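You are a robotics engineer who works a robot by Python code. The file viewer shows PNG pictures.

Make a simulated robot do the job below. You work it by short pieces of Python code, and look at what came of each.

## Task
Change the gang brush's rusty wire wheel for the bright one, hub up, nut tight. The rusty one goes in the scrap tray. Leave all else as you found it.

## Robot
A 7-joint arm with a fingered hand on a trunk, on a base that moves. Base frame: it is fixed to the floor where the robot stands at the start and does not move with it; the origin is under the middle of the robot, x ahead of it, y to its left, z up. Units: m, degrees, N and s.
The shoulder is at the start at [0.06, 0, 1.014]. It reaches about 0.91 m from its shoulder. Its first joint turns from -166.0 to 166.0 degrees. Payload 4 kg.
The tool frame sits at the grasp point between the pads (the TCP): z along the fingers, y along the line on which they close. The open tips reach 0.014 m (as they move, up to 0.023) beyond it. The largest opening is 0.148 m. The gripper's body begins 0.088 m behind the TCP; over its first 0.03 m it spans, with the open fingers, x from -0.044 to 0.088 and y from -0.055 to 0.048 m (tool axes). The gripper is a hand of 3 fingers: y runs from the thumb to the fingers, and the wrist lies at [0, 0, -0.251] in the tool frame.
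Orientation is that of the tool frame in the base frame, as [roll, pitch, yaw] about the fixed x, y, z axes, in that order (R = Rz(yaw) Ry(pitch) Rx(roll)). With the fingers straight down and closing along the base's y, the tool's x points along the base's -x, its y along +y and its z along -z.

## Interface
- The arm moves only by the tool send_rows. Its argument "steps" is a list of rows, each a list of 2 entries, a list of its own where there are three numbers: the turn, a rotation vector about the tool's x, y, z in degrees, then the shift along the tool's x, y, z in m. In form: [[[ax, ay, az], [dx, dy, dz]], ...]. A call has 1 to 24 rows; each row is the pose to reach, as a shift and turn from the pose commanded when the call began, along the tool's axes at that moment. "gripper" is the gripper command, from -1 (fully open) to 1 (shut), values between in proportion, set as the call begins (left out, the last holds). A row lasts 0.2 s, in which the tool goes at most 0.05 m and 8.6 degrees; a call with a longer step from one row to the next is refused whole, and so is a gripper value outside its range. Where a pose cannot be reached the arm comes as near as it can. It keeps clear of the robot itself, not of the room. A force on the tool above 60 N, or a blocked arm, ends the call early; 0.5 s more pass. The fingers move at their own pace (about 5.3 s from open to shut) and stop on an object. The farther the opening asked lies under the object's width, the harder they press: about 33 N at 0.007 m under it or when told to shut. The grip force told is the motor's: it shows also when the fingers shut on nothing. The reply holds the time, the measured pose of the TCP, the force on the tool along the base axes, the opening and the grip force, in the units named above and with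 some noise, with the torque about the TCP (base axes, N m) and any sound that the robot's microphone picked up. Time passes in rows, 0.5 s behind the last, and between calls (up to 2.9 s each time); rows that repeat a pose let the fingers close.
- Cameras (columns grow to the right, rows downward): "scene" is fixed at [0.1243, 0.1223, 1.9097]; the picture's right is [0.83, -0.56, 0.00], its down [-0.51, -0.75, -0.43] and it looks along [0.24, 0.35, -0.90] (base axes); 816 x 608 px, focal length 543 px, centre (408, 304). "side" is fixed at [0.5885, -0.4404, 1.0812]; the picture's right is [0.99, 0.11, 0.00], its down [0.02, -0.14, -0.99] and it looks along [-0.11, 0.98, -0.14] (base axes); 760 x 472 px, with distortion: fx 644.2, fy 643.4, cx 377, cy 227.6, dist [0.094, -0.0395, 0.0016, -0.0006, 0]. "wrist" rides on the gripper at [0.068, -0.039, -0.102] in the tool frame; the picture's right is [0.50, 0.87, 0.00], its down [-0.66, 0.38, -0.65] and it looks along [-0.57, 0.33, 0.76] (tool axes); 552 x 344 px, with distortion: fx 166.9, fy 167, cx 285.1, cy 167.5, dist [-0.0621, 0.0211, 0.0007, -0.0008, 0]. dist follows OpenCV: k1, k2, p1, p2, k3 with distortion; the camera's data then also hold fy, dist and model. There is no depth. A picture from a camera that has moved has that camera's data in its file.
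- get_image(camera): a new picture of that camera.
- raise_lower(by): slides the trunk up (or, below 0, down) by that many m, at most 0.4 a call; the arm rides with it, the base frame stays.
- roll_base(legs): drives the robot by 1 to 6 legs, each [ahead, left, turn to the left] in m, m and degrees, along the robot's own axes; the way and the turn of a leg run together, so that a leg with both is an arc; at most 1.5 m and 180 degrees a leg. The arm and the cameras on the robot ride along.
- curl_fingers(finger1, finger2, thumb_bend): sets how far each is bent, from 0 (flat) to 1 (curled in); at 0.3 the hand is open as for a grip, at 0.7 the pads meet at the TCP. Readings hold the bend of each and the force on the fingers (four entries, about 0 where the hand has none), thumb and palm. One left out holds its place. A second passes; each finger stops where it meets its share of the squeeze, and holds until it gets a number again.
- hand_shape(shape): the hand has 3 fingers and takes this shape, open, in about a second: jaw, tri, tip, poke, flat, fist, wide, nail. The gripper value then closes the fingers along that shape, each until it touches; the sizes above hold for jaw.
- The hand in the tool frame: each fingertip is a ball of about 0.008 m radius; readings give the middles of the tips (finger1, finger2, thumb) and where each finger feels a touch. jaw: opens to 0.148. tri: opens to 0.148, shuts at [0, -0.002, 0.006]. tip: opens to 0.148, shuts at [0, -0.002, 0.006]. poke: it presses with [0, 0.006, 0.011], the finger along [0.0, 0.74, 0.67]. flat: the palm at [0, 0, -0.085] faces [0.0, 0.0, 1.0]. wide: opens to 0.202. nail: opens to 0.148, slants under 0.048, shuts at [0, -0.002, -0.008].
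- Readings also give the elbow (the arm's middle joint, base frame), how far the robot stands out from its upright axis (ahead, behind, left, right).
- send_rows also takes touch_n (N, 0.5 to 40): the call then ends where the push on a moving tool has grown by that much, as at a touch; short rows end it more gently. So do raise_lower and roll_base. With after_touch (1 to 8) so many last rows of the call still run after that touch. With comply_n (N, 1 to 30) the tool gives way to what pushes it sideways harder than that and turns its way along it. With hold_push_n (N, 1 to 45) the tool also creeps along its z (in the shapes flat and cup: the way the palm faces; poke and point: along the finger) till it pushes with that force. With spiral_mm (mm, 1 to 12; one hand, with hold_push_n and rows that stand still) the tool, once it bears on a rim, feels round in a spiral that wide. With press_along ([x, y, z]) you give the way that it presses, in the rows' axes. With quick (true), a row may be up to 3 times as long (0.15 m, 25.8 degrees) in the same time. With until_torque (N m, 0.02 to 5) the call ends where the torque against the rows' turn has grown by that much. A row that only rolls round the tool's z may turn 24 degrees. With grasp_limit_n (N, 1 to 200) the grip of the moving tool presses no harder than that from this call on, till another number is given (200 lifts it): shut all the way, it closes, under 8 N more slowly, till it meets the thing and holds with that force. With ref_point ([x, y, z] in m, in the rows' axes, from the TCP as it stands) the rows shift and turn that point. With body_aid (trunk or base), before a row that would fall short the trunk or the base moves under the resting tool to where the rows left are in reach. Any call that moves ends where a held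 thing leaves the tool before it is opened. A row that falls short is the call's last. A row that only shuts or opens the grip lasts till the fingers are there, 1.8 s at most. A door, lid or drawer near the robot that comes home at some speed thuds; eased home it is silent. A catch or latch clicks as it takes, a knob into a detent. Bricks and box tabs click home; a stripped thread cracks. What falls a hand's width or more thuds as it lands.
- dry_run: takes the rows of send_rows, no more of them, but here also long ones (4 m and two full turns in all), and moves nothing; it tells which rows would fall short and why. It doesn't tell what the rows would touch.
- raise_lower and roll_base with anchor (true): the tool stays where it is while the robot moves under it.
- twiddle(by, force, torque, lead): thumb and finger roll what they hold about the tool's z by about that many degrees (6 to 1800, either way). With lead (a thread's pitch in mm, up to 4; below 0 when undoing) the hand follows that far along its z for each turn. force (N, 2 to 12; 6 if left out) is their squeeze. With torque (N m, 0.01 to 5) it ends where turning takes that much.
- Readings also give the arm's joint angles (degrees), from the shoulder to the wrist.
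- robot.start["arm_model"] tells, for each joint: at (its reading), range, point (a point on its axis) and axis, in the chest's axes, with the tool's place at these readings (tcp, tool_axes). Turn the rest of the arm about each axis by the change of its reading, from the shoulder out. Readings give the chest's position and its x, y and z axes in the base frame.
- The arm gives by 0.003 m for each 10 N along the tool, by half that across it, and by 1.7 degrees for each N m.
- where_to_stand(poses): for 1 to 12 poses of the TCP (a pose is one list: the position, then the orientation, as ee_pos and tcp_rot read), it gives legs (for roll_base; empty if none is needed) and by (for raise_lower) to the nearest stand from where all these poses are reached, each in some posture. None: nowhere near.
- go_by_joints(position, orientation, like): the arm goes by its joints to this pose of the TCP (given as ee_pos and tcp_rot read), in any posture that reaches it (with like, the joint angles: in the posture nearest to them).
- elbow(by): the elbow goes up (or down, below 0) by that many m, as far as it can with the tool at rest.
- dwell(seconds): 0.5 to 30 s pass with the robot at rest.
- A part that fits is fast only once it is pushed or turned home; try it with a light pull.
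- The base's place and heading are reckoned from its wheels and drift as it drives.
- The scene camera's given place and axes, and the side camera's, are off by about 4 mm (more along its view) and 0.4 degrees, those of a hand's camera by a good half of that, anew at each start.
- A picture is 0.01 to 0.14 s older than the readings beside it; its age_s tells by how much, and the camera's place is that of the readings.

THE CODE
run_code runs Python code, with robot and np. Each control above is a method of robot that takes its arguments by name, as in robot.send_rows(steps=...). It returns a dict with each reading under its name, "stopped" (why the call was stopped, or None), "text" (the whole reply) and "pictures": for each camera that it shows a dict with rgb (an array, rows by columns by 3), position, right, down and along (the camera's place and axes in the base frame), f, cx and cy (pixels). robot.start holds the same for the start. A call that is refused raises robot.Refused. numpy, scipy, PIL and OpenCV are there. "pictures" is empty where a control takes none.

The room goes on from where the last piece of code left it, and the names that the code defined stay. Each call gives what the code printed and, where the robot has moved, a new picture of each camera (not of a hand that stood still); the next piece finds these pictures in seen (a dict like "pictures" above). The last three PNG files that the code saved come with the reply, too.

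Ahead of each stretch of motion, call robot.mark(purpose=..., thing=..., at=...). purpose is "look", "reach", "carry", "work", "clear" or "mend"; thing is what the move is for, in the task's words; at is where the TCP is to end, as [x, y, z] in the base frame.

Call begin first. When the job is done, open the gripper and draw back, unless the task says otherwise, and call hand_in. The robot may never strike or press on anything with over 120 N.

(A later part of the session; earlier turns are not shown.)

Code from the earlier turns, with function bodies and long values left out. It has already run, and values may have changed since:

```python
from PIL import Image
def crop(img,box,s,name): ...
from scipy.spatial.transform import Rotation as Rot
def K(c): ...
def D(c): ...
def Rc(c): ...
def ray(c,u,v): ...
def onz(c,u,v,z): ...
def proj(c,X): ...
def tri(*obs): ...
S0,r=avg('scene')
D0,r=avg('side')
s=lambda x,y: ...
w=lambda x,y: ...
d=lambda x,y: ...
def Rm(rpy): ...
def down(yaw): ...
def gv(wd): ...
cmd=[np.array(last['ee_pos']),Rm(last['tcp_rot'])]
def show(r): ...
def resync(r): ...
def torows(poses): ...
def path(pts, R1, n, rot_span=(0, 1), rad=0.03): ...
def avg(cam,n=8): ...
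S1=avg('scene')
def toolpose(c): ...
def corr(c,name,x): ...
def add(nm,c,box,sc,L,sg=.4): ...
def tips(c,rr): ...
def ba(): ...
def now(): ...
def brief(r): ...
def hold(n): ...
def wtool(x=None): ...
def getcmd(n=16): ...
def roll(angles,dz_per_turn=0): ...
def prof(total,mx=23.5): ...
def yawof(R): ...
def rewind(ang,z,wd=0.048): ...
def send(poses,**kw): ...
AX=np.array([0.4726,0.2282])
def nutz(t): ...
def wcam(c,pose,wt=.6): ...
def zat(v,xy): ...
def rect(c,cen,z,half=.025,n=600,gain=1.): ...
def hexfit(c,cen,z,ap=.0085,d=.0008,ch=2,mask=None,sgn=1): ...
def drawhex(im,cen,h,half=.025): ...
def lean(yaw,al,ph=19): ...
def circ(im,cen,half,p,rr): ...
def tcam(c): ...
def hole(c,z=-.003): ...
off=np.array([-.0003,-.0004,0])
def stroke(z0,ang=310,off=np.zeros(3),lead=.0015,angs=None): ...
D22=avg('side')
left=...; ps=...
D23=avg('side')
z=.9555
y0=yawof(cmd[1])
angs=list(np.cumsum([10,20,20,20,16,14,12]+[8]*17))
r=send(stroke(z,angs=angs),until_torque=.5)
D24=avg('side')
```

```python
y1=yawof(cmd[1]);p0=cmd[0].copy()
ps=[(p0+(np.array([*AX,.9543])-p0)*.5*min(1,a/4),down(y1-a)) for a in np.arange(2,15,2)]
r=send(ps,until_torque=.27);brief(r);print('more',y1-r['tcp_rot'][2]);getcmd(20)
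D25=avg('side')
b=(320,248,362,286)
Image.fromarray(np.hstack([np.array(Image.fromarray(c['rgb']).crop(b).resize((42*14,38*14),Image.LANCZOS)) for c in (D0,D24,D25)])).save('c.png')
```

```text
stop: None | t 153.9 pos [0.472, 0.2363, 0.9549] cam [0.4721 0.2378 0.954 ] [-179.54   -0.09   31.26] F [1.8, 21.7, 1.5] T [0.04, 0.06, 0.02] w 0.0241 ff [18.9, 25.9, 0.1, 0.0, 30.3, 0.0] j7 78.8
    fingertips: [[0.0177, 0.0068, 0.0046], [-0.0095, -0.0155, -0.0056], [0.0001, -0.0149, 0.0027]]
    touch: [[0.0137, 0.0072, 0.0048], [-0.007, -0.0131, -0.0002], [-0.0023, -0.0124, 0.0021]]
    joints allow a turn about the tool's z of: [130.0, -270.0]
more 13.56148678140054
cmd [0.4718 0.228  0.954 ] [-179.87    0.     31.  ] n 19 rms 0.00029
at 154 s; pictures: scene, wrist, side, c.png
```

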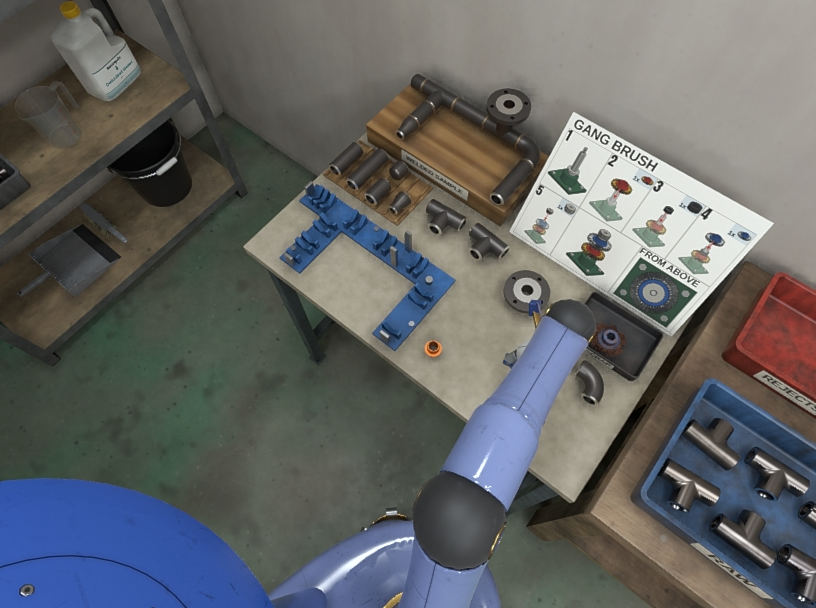

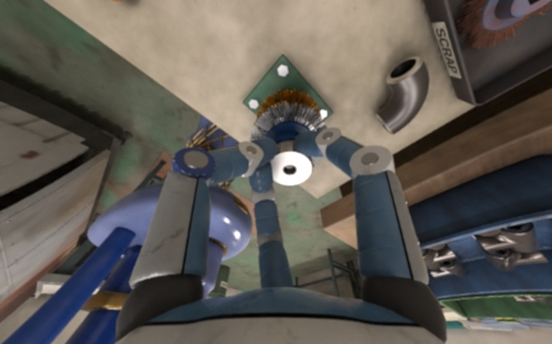

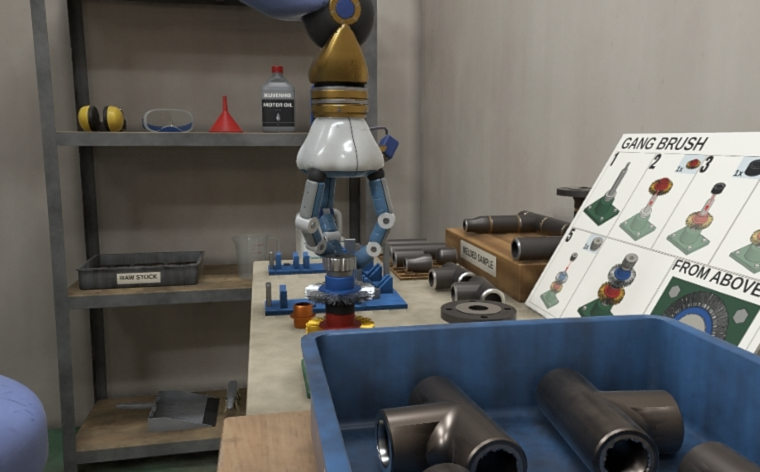

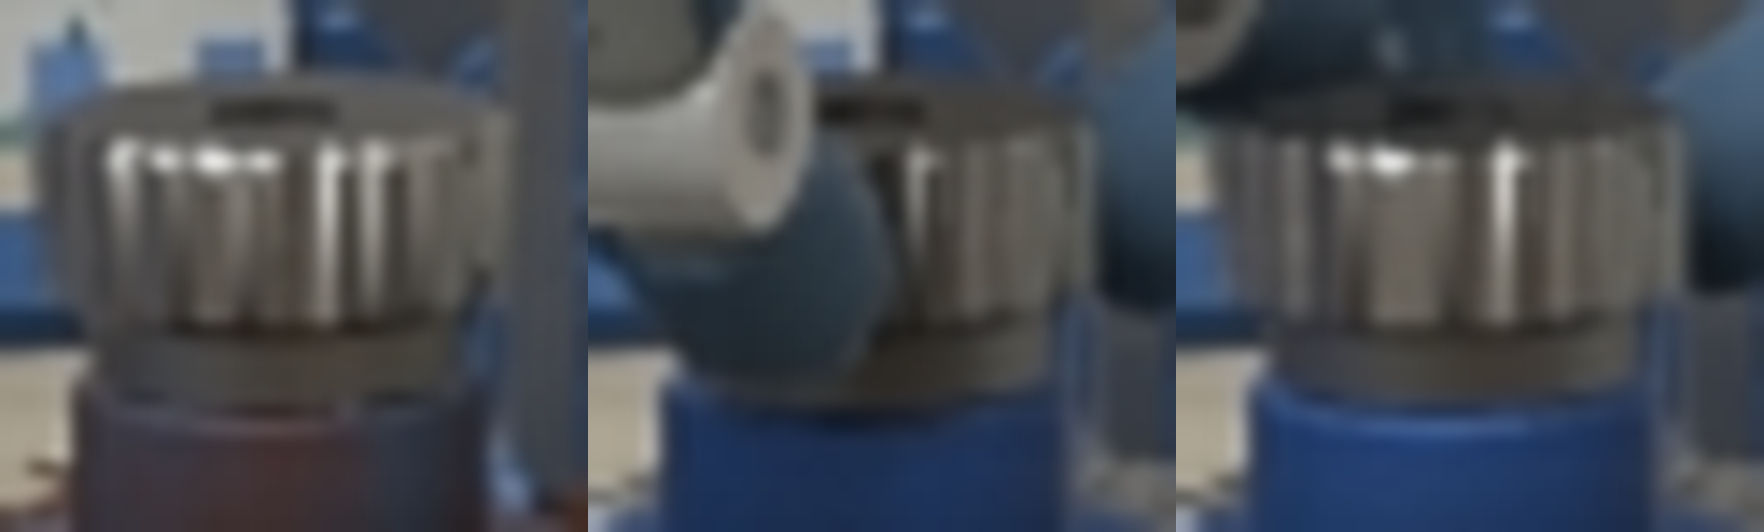

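```python
robot.mark(purpose='clear',thing='nut',at=[0.36,0.27,1.06])
p0=cmd[0].copy()
ps=[(p0+[0,0,dz],cmd[1]) for dz in (0,0,0,.001,.003,.007)]
r=send(ps,gripper=gv(.085));brief(r)
D26=avg('side')
Image.fromarray(np.hstack([np.array(Image.fromarray(c['rgb']).crop(b).resize((42*14,38*14),Image.LANCZOS)) for c in (D0,D25,D26)])).save('c.png')
```

```text
stop: None | t 158.2 pos [0.4715, 0.2265, 0.9617] cam [0.4729 0.2273 0.9598] [179.93  -0.    30.93] F [0.3, -0.5, 0.7] T [-0.05, -0.04, 0.02] w 0.0861 ff [0.0, 0.0, 0.0, 0.0, 0.1, 0.0] j7 79.2
    fingertips: [[0.0443, 0.0247, 0.0056], [-0.0438, 0.0251, 0.0067], [0.0001, -0.0509, 0.0063]]
    joints allow a turn about the tool's z of: [130.0, -270.0]
at 158 s; pictures: scene, wrist, side, c.png
```

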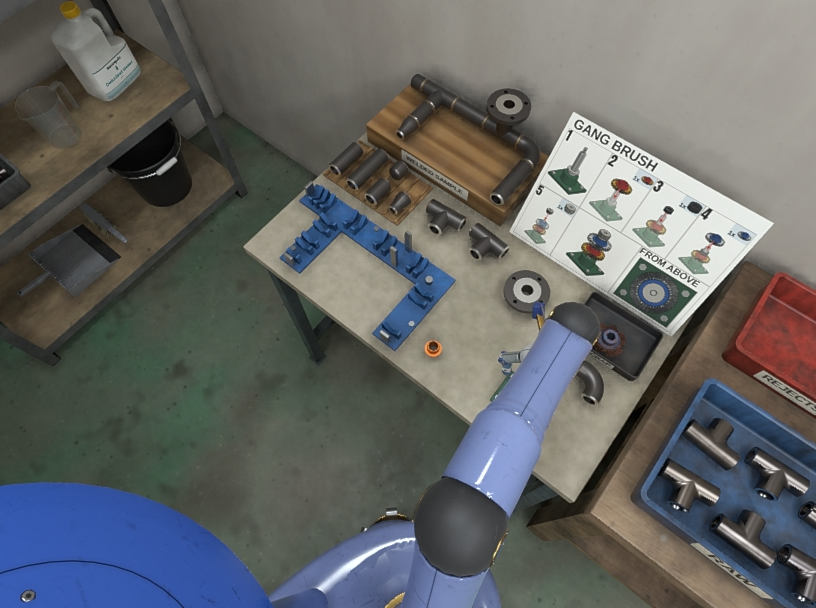

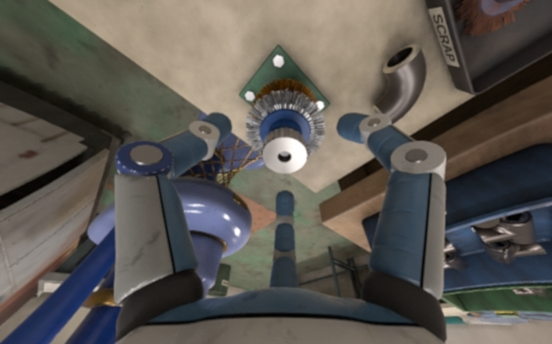

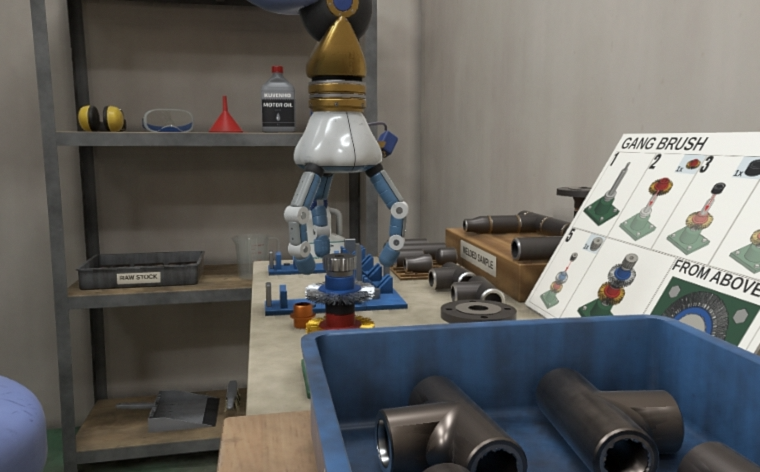

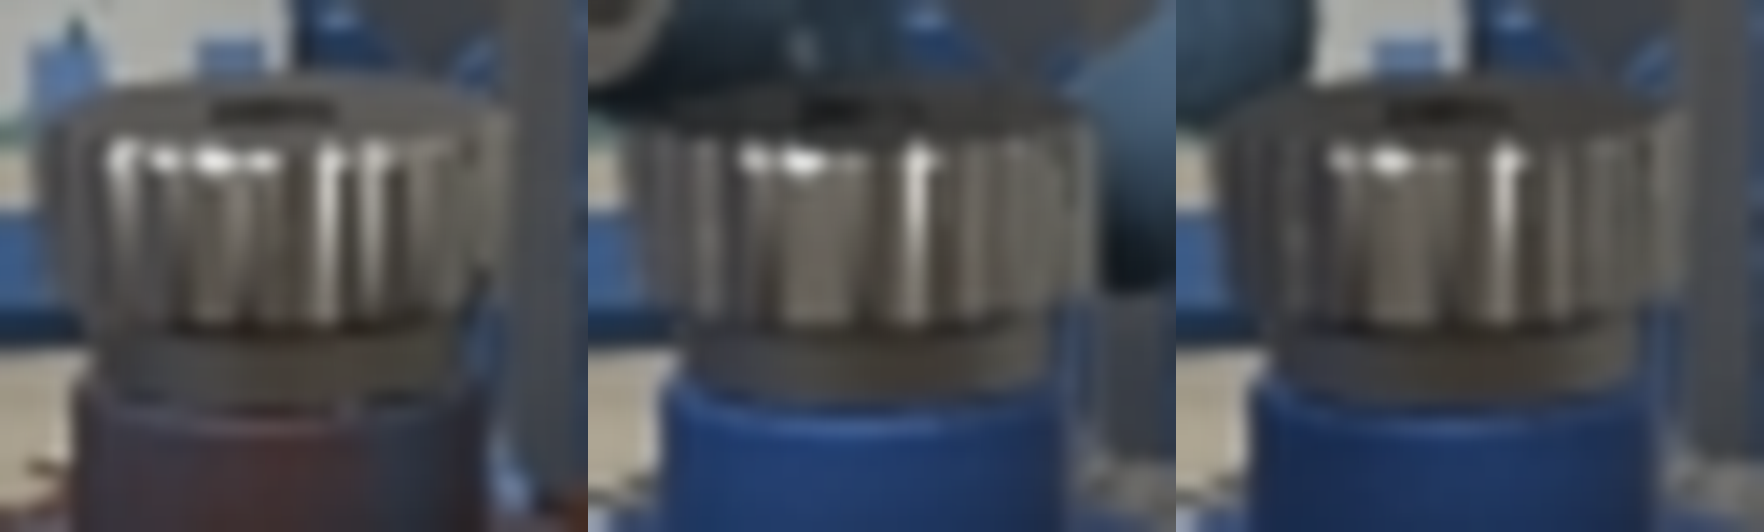

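```python
ps=path([[*AX,1.02],[.36,.27,1.06]],down(31),10,rad=.025)
t=robot.dry_run(steps=torows(ps))['text'];assert 'every row' in t,t
r=send(ps,gripper=-1);brief(r)
SE=avg('scene');DE=avg('side')
bx=(400,250,690,450)
Image.fromarray(np.hstack([np.array(Image.fromarray(c['rgb']).crop(bx).resize((870,600),Image.LANCZOS)) for c in (S0,SE)])).save('a.png')
df=np.minimum(np.abs(SE['fl']-S0['rgb']).max(2),np.abs(SE['fl']-S1['fl']).max(2))
Image.fromarray(np.clip(df*4,0,255).astype(np.uint8)).save('b.png')
bx=(295,245,385,335)
Image.fromarray(np.hstack([np.array(Image.fromarray(c['rgb']).crop(bx).resize((810,810),Image.LANCZOS)) for c in (D0,DE)])).save('c.png')
```

```text
stop: None | t 160.7 pos [0.3602, 0.2702, 1.0575] cam [0.3597 0.2689 1.0587] [-179.99    0.09   30.92] F [0.4, 0.0, -0.2] T [-0.02, -0.01, -0.04] w 0.1458 ff [0.1, 0.1, 0.0, 0.0, 0.0, 0.1] j7 98.3
    fingertips: [[0.0711, 0.042, 0.0061], [-0.0714, 0.0417, 0.0054], [-0.0001, -0.0825, 0.0054]]
    joints allow a turn about the tool's z of: [70.0, -270.0]
at 161 s; pictures: scene, wrist, side, a.png, b.png, c.png
```

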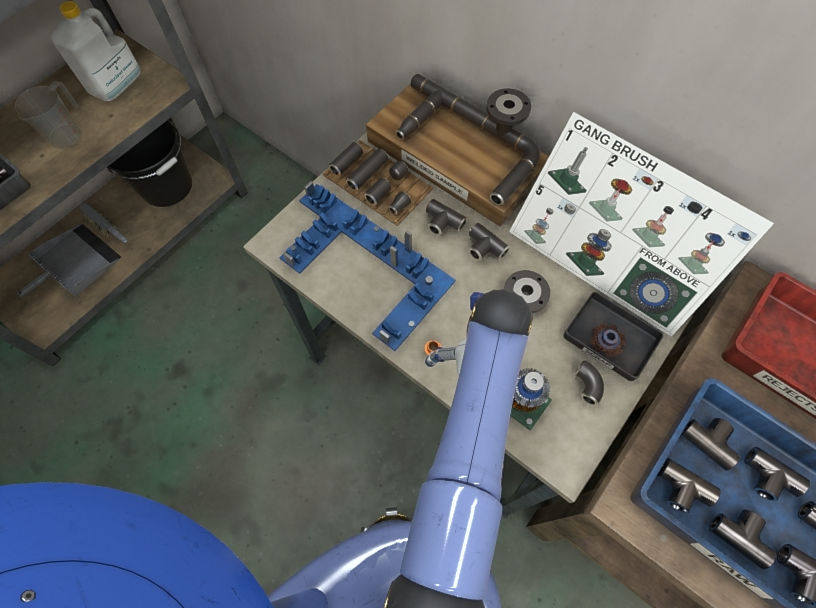

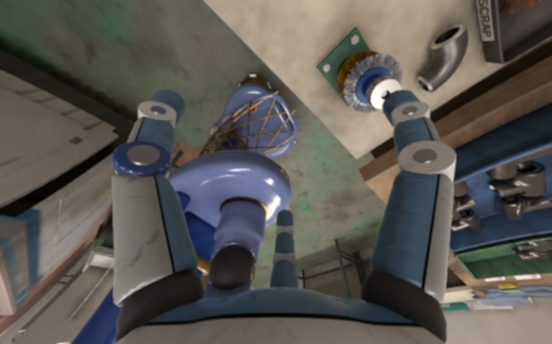

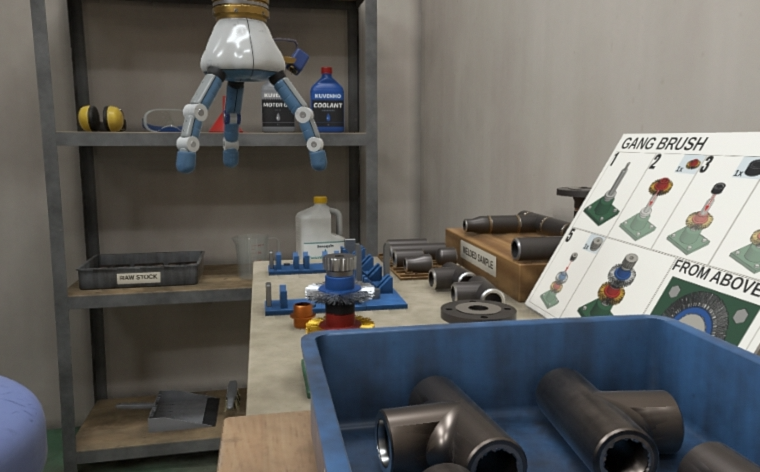

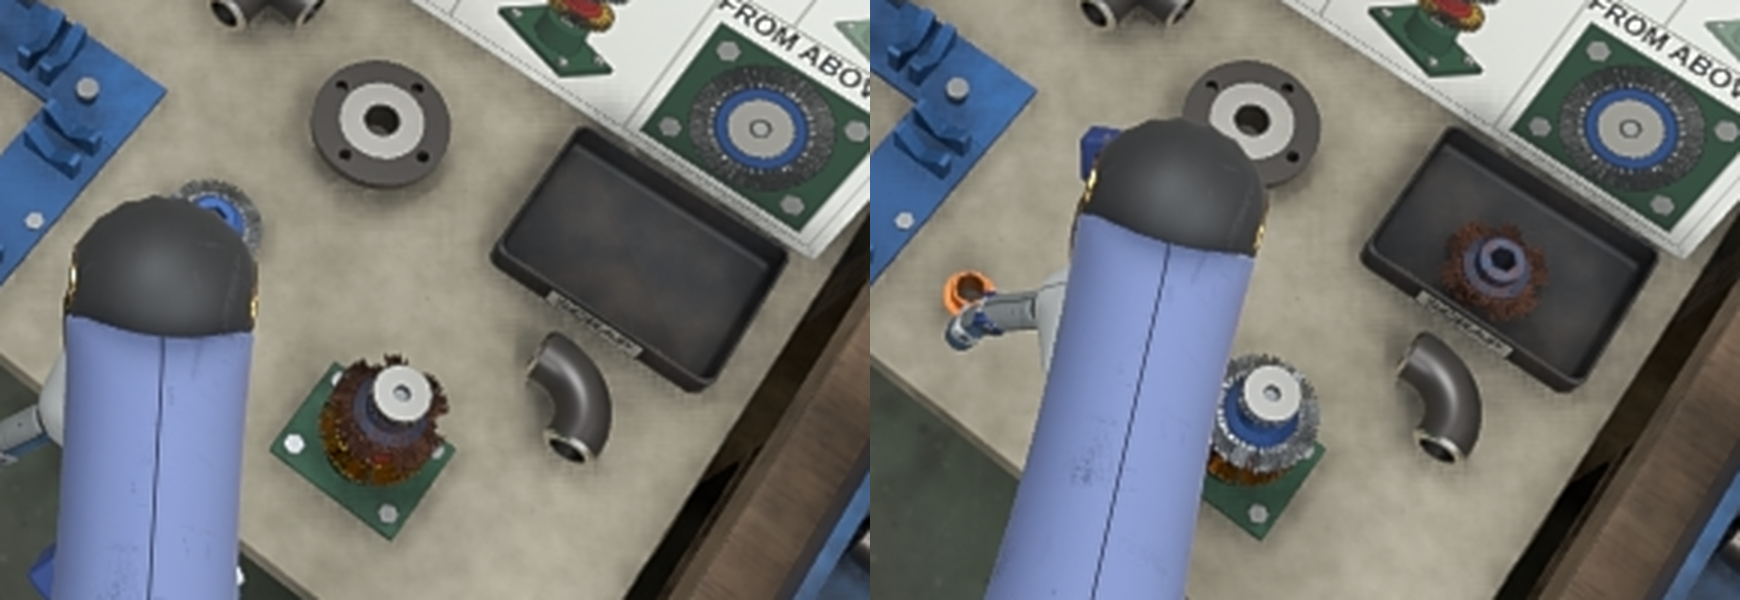

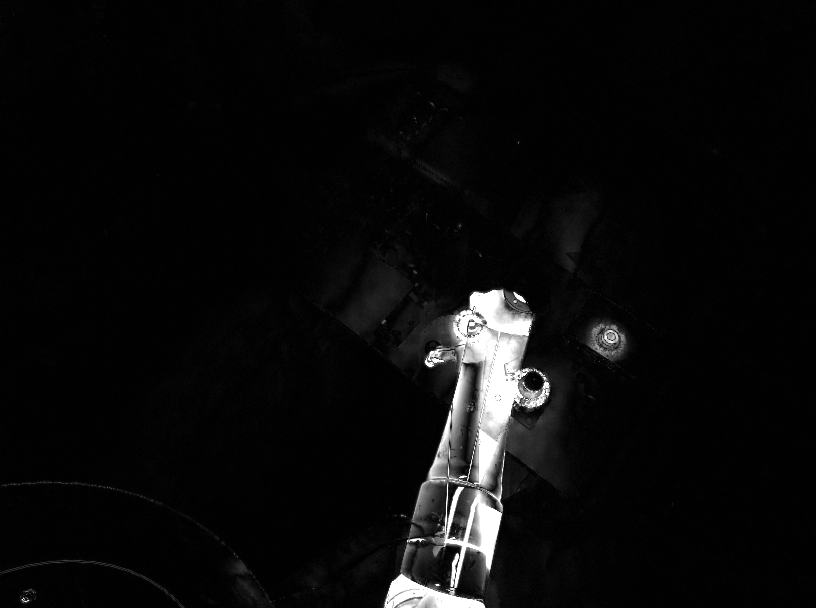

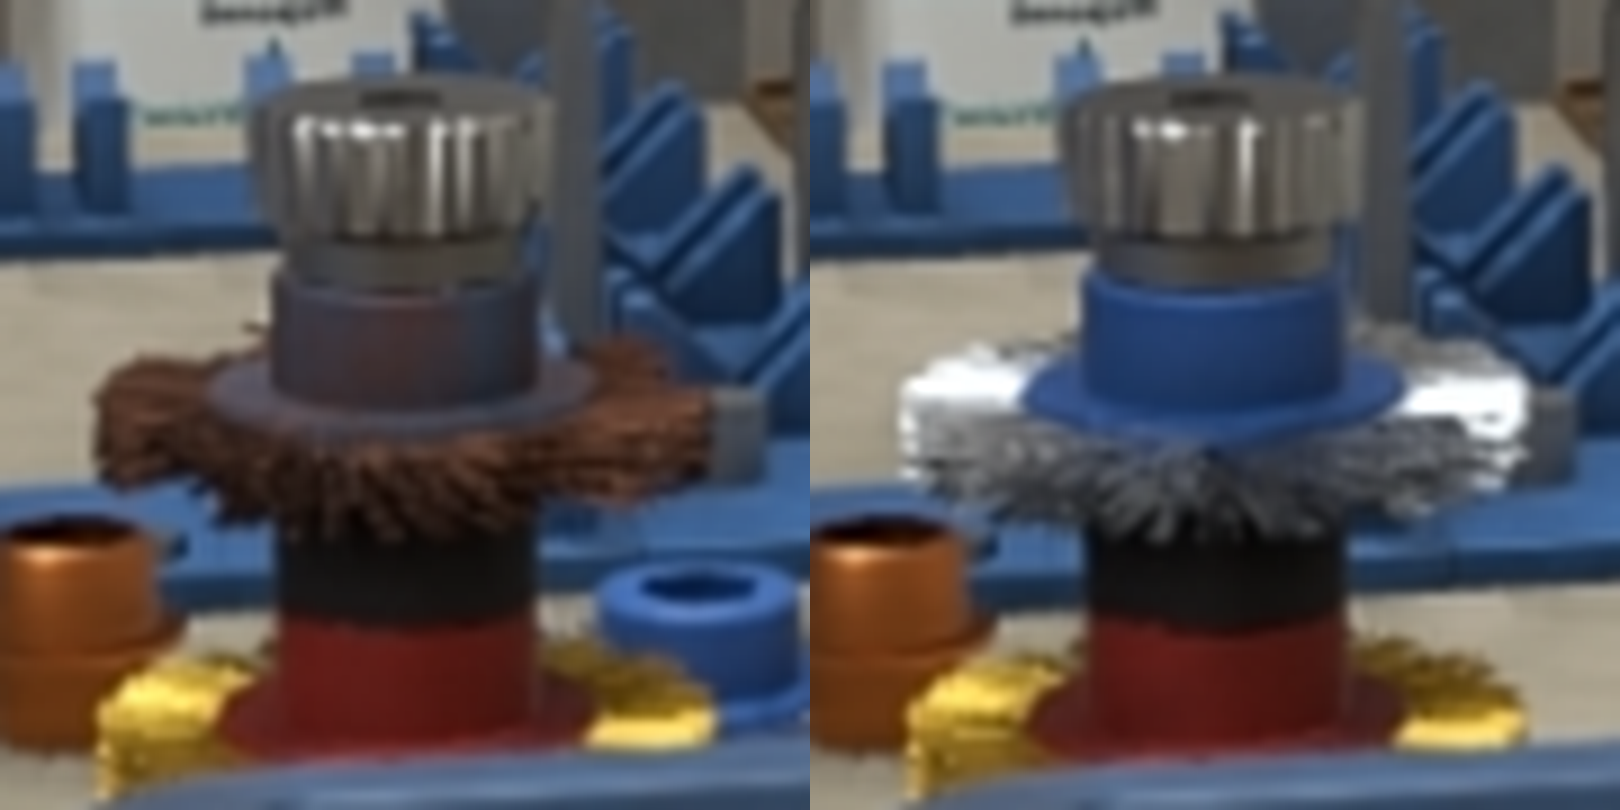

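Request:
hand_in()

```text
Handed in.
```

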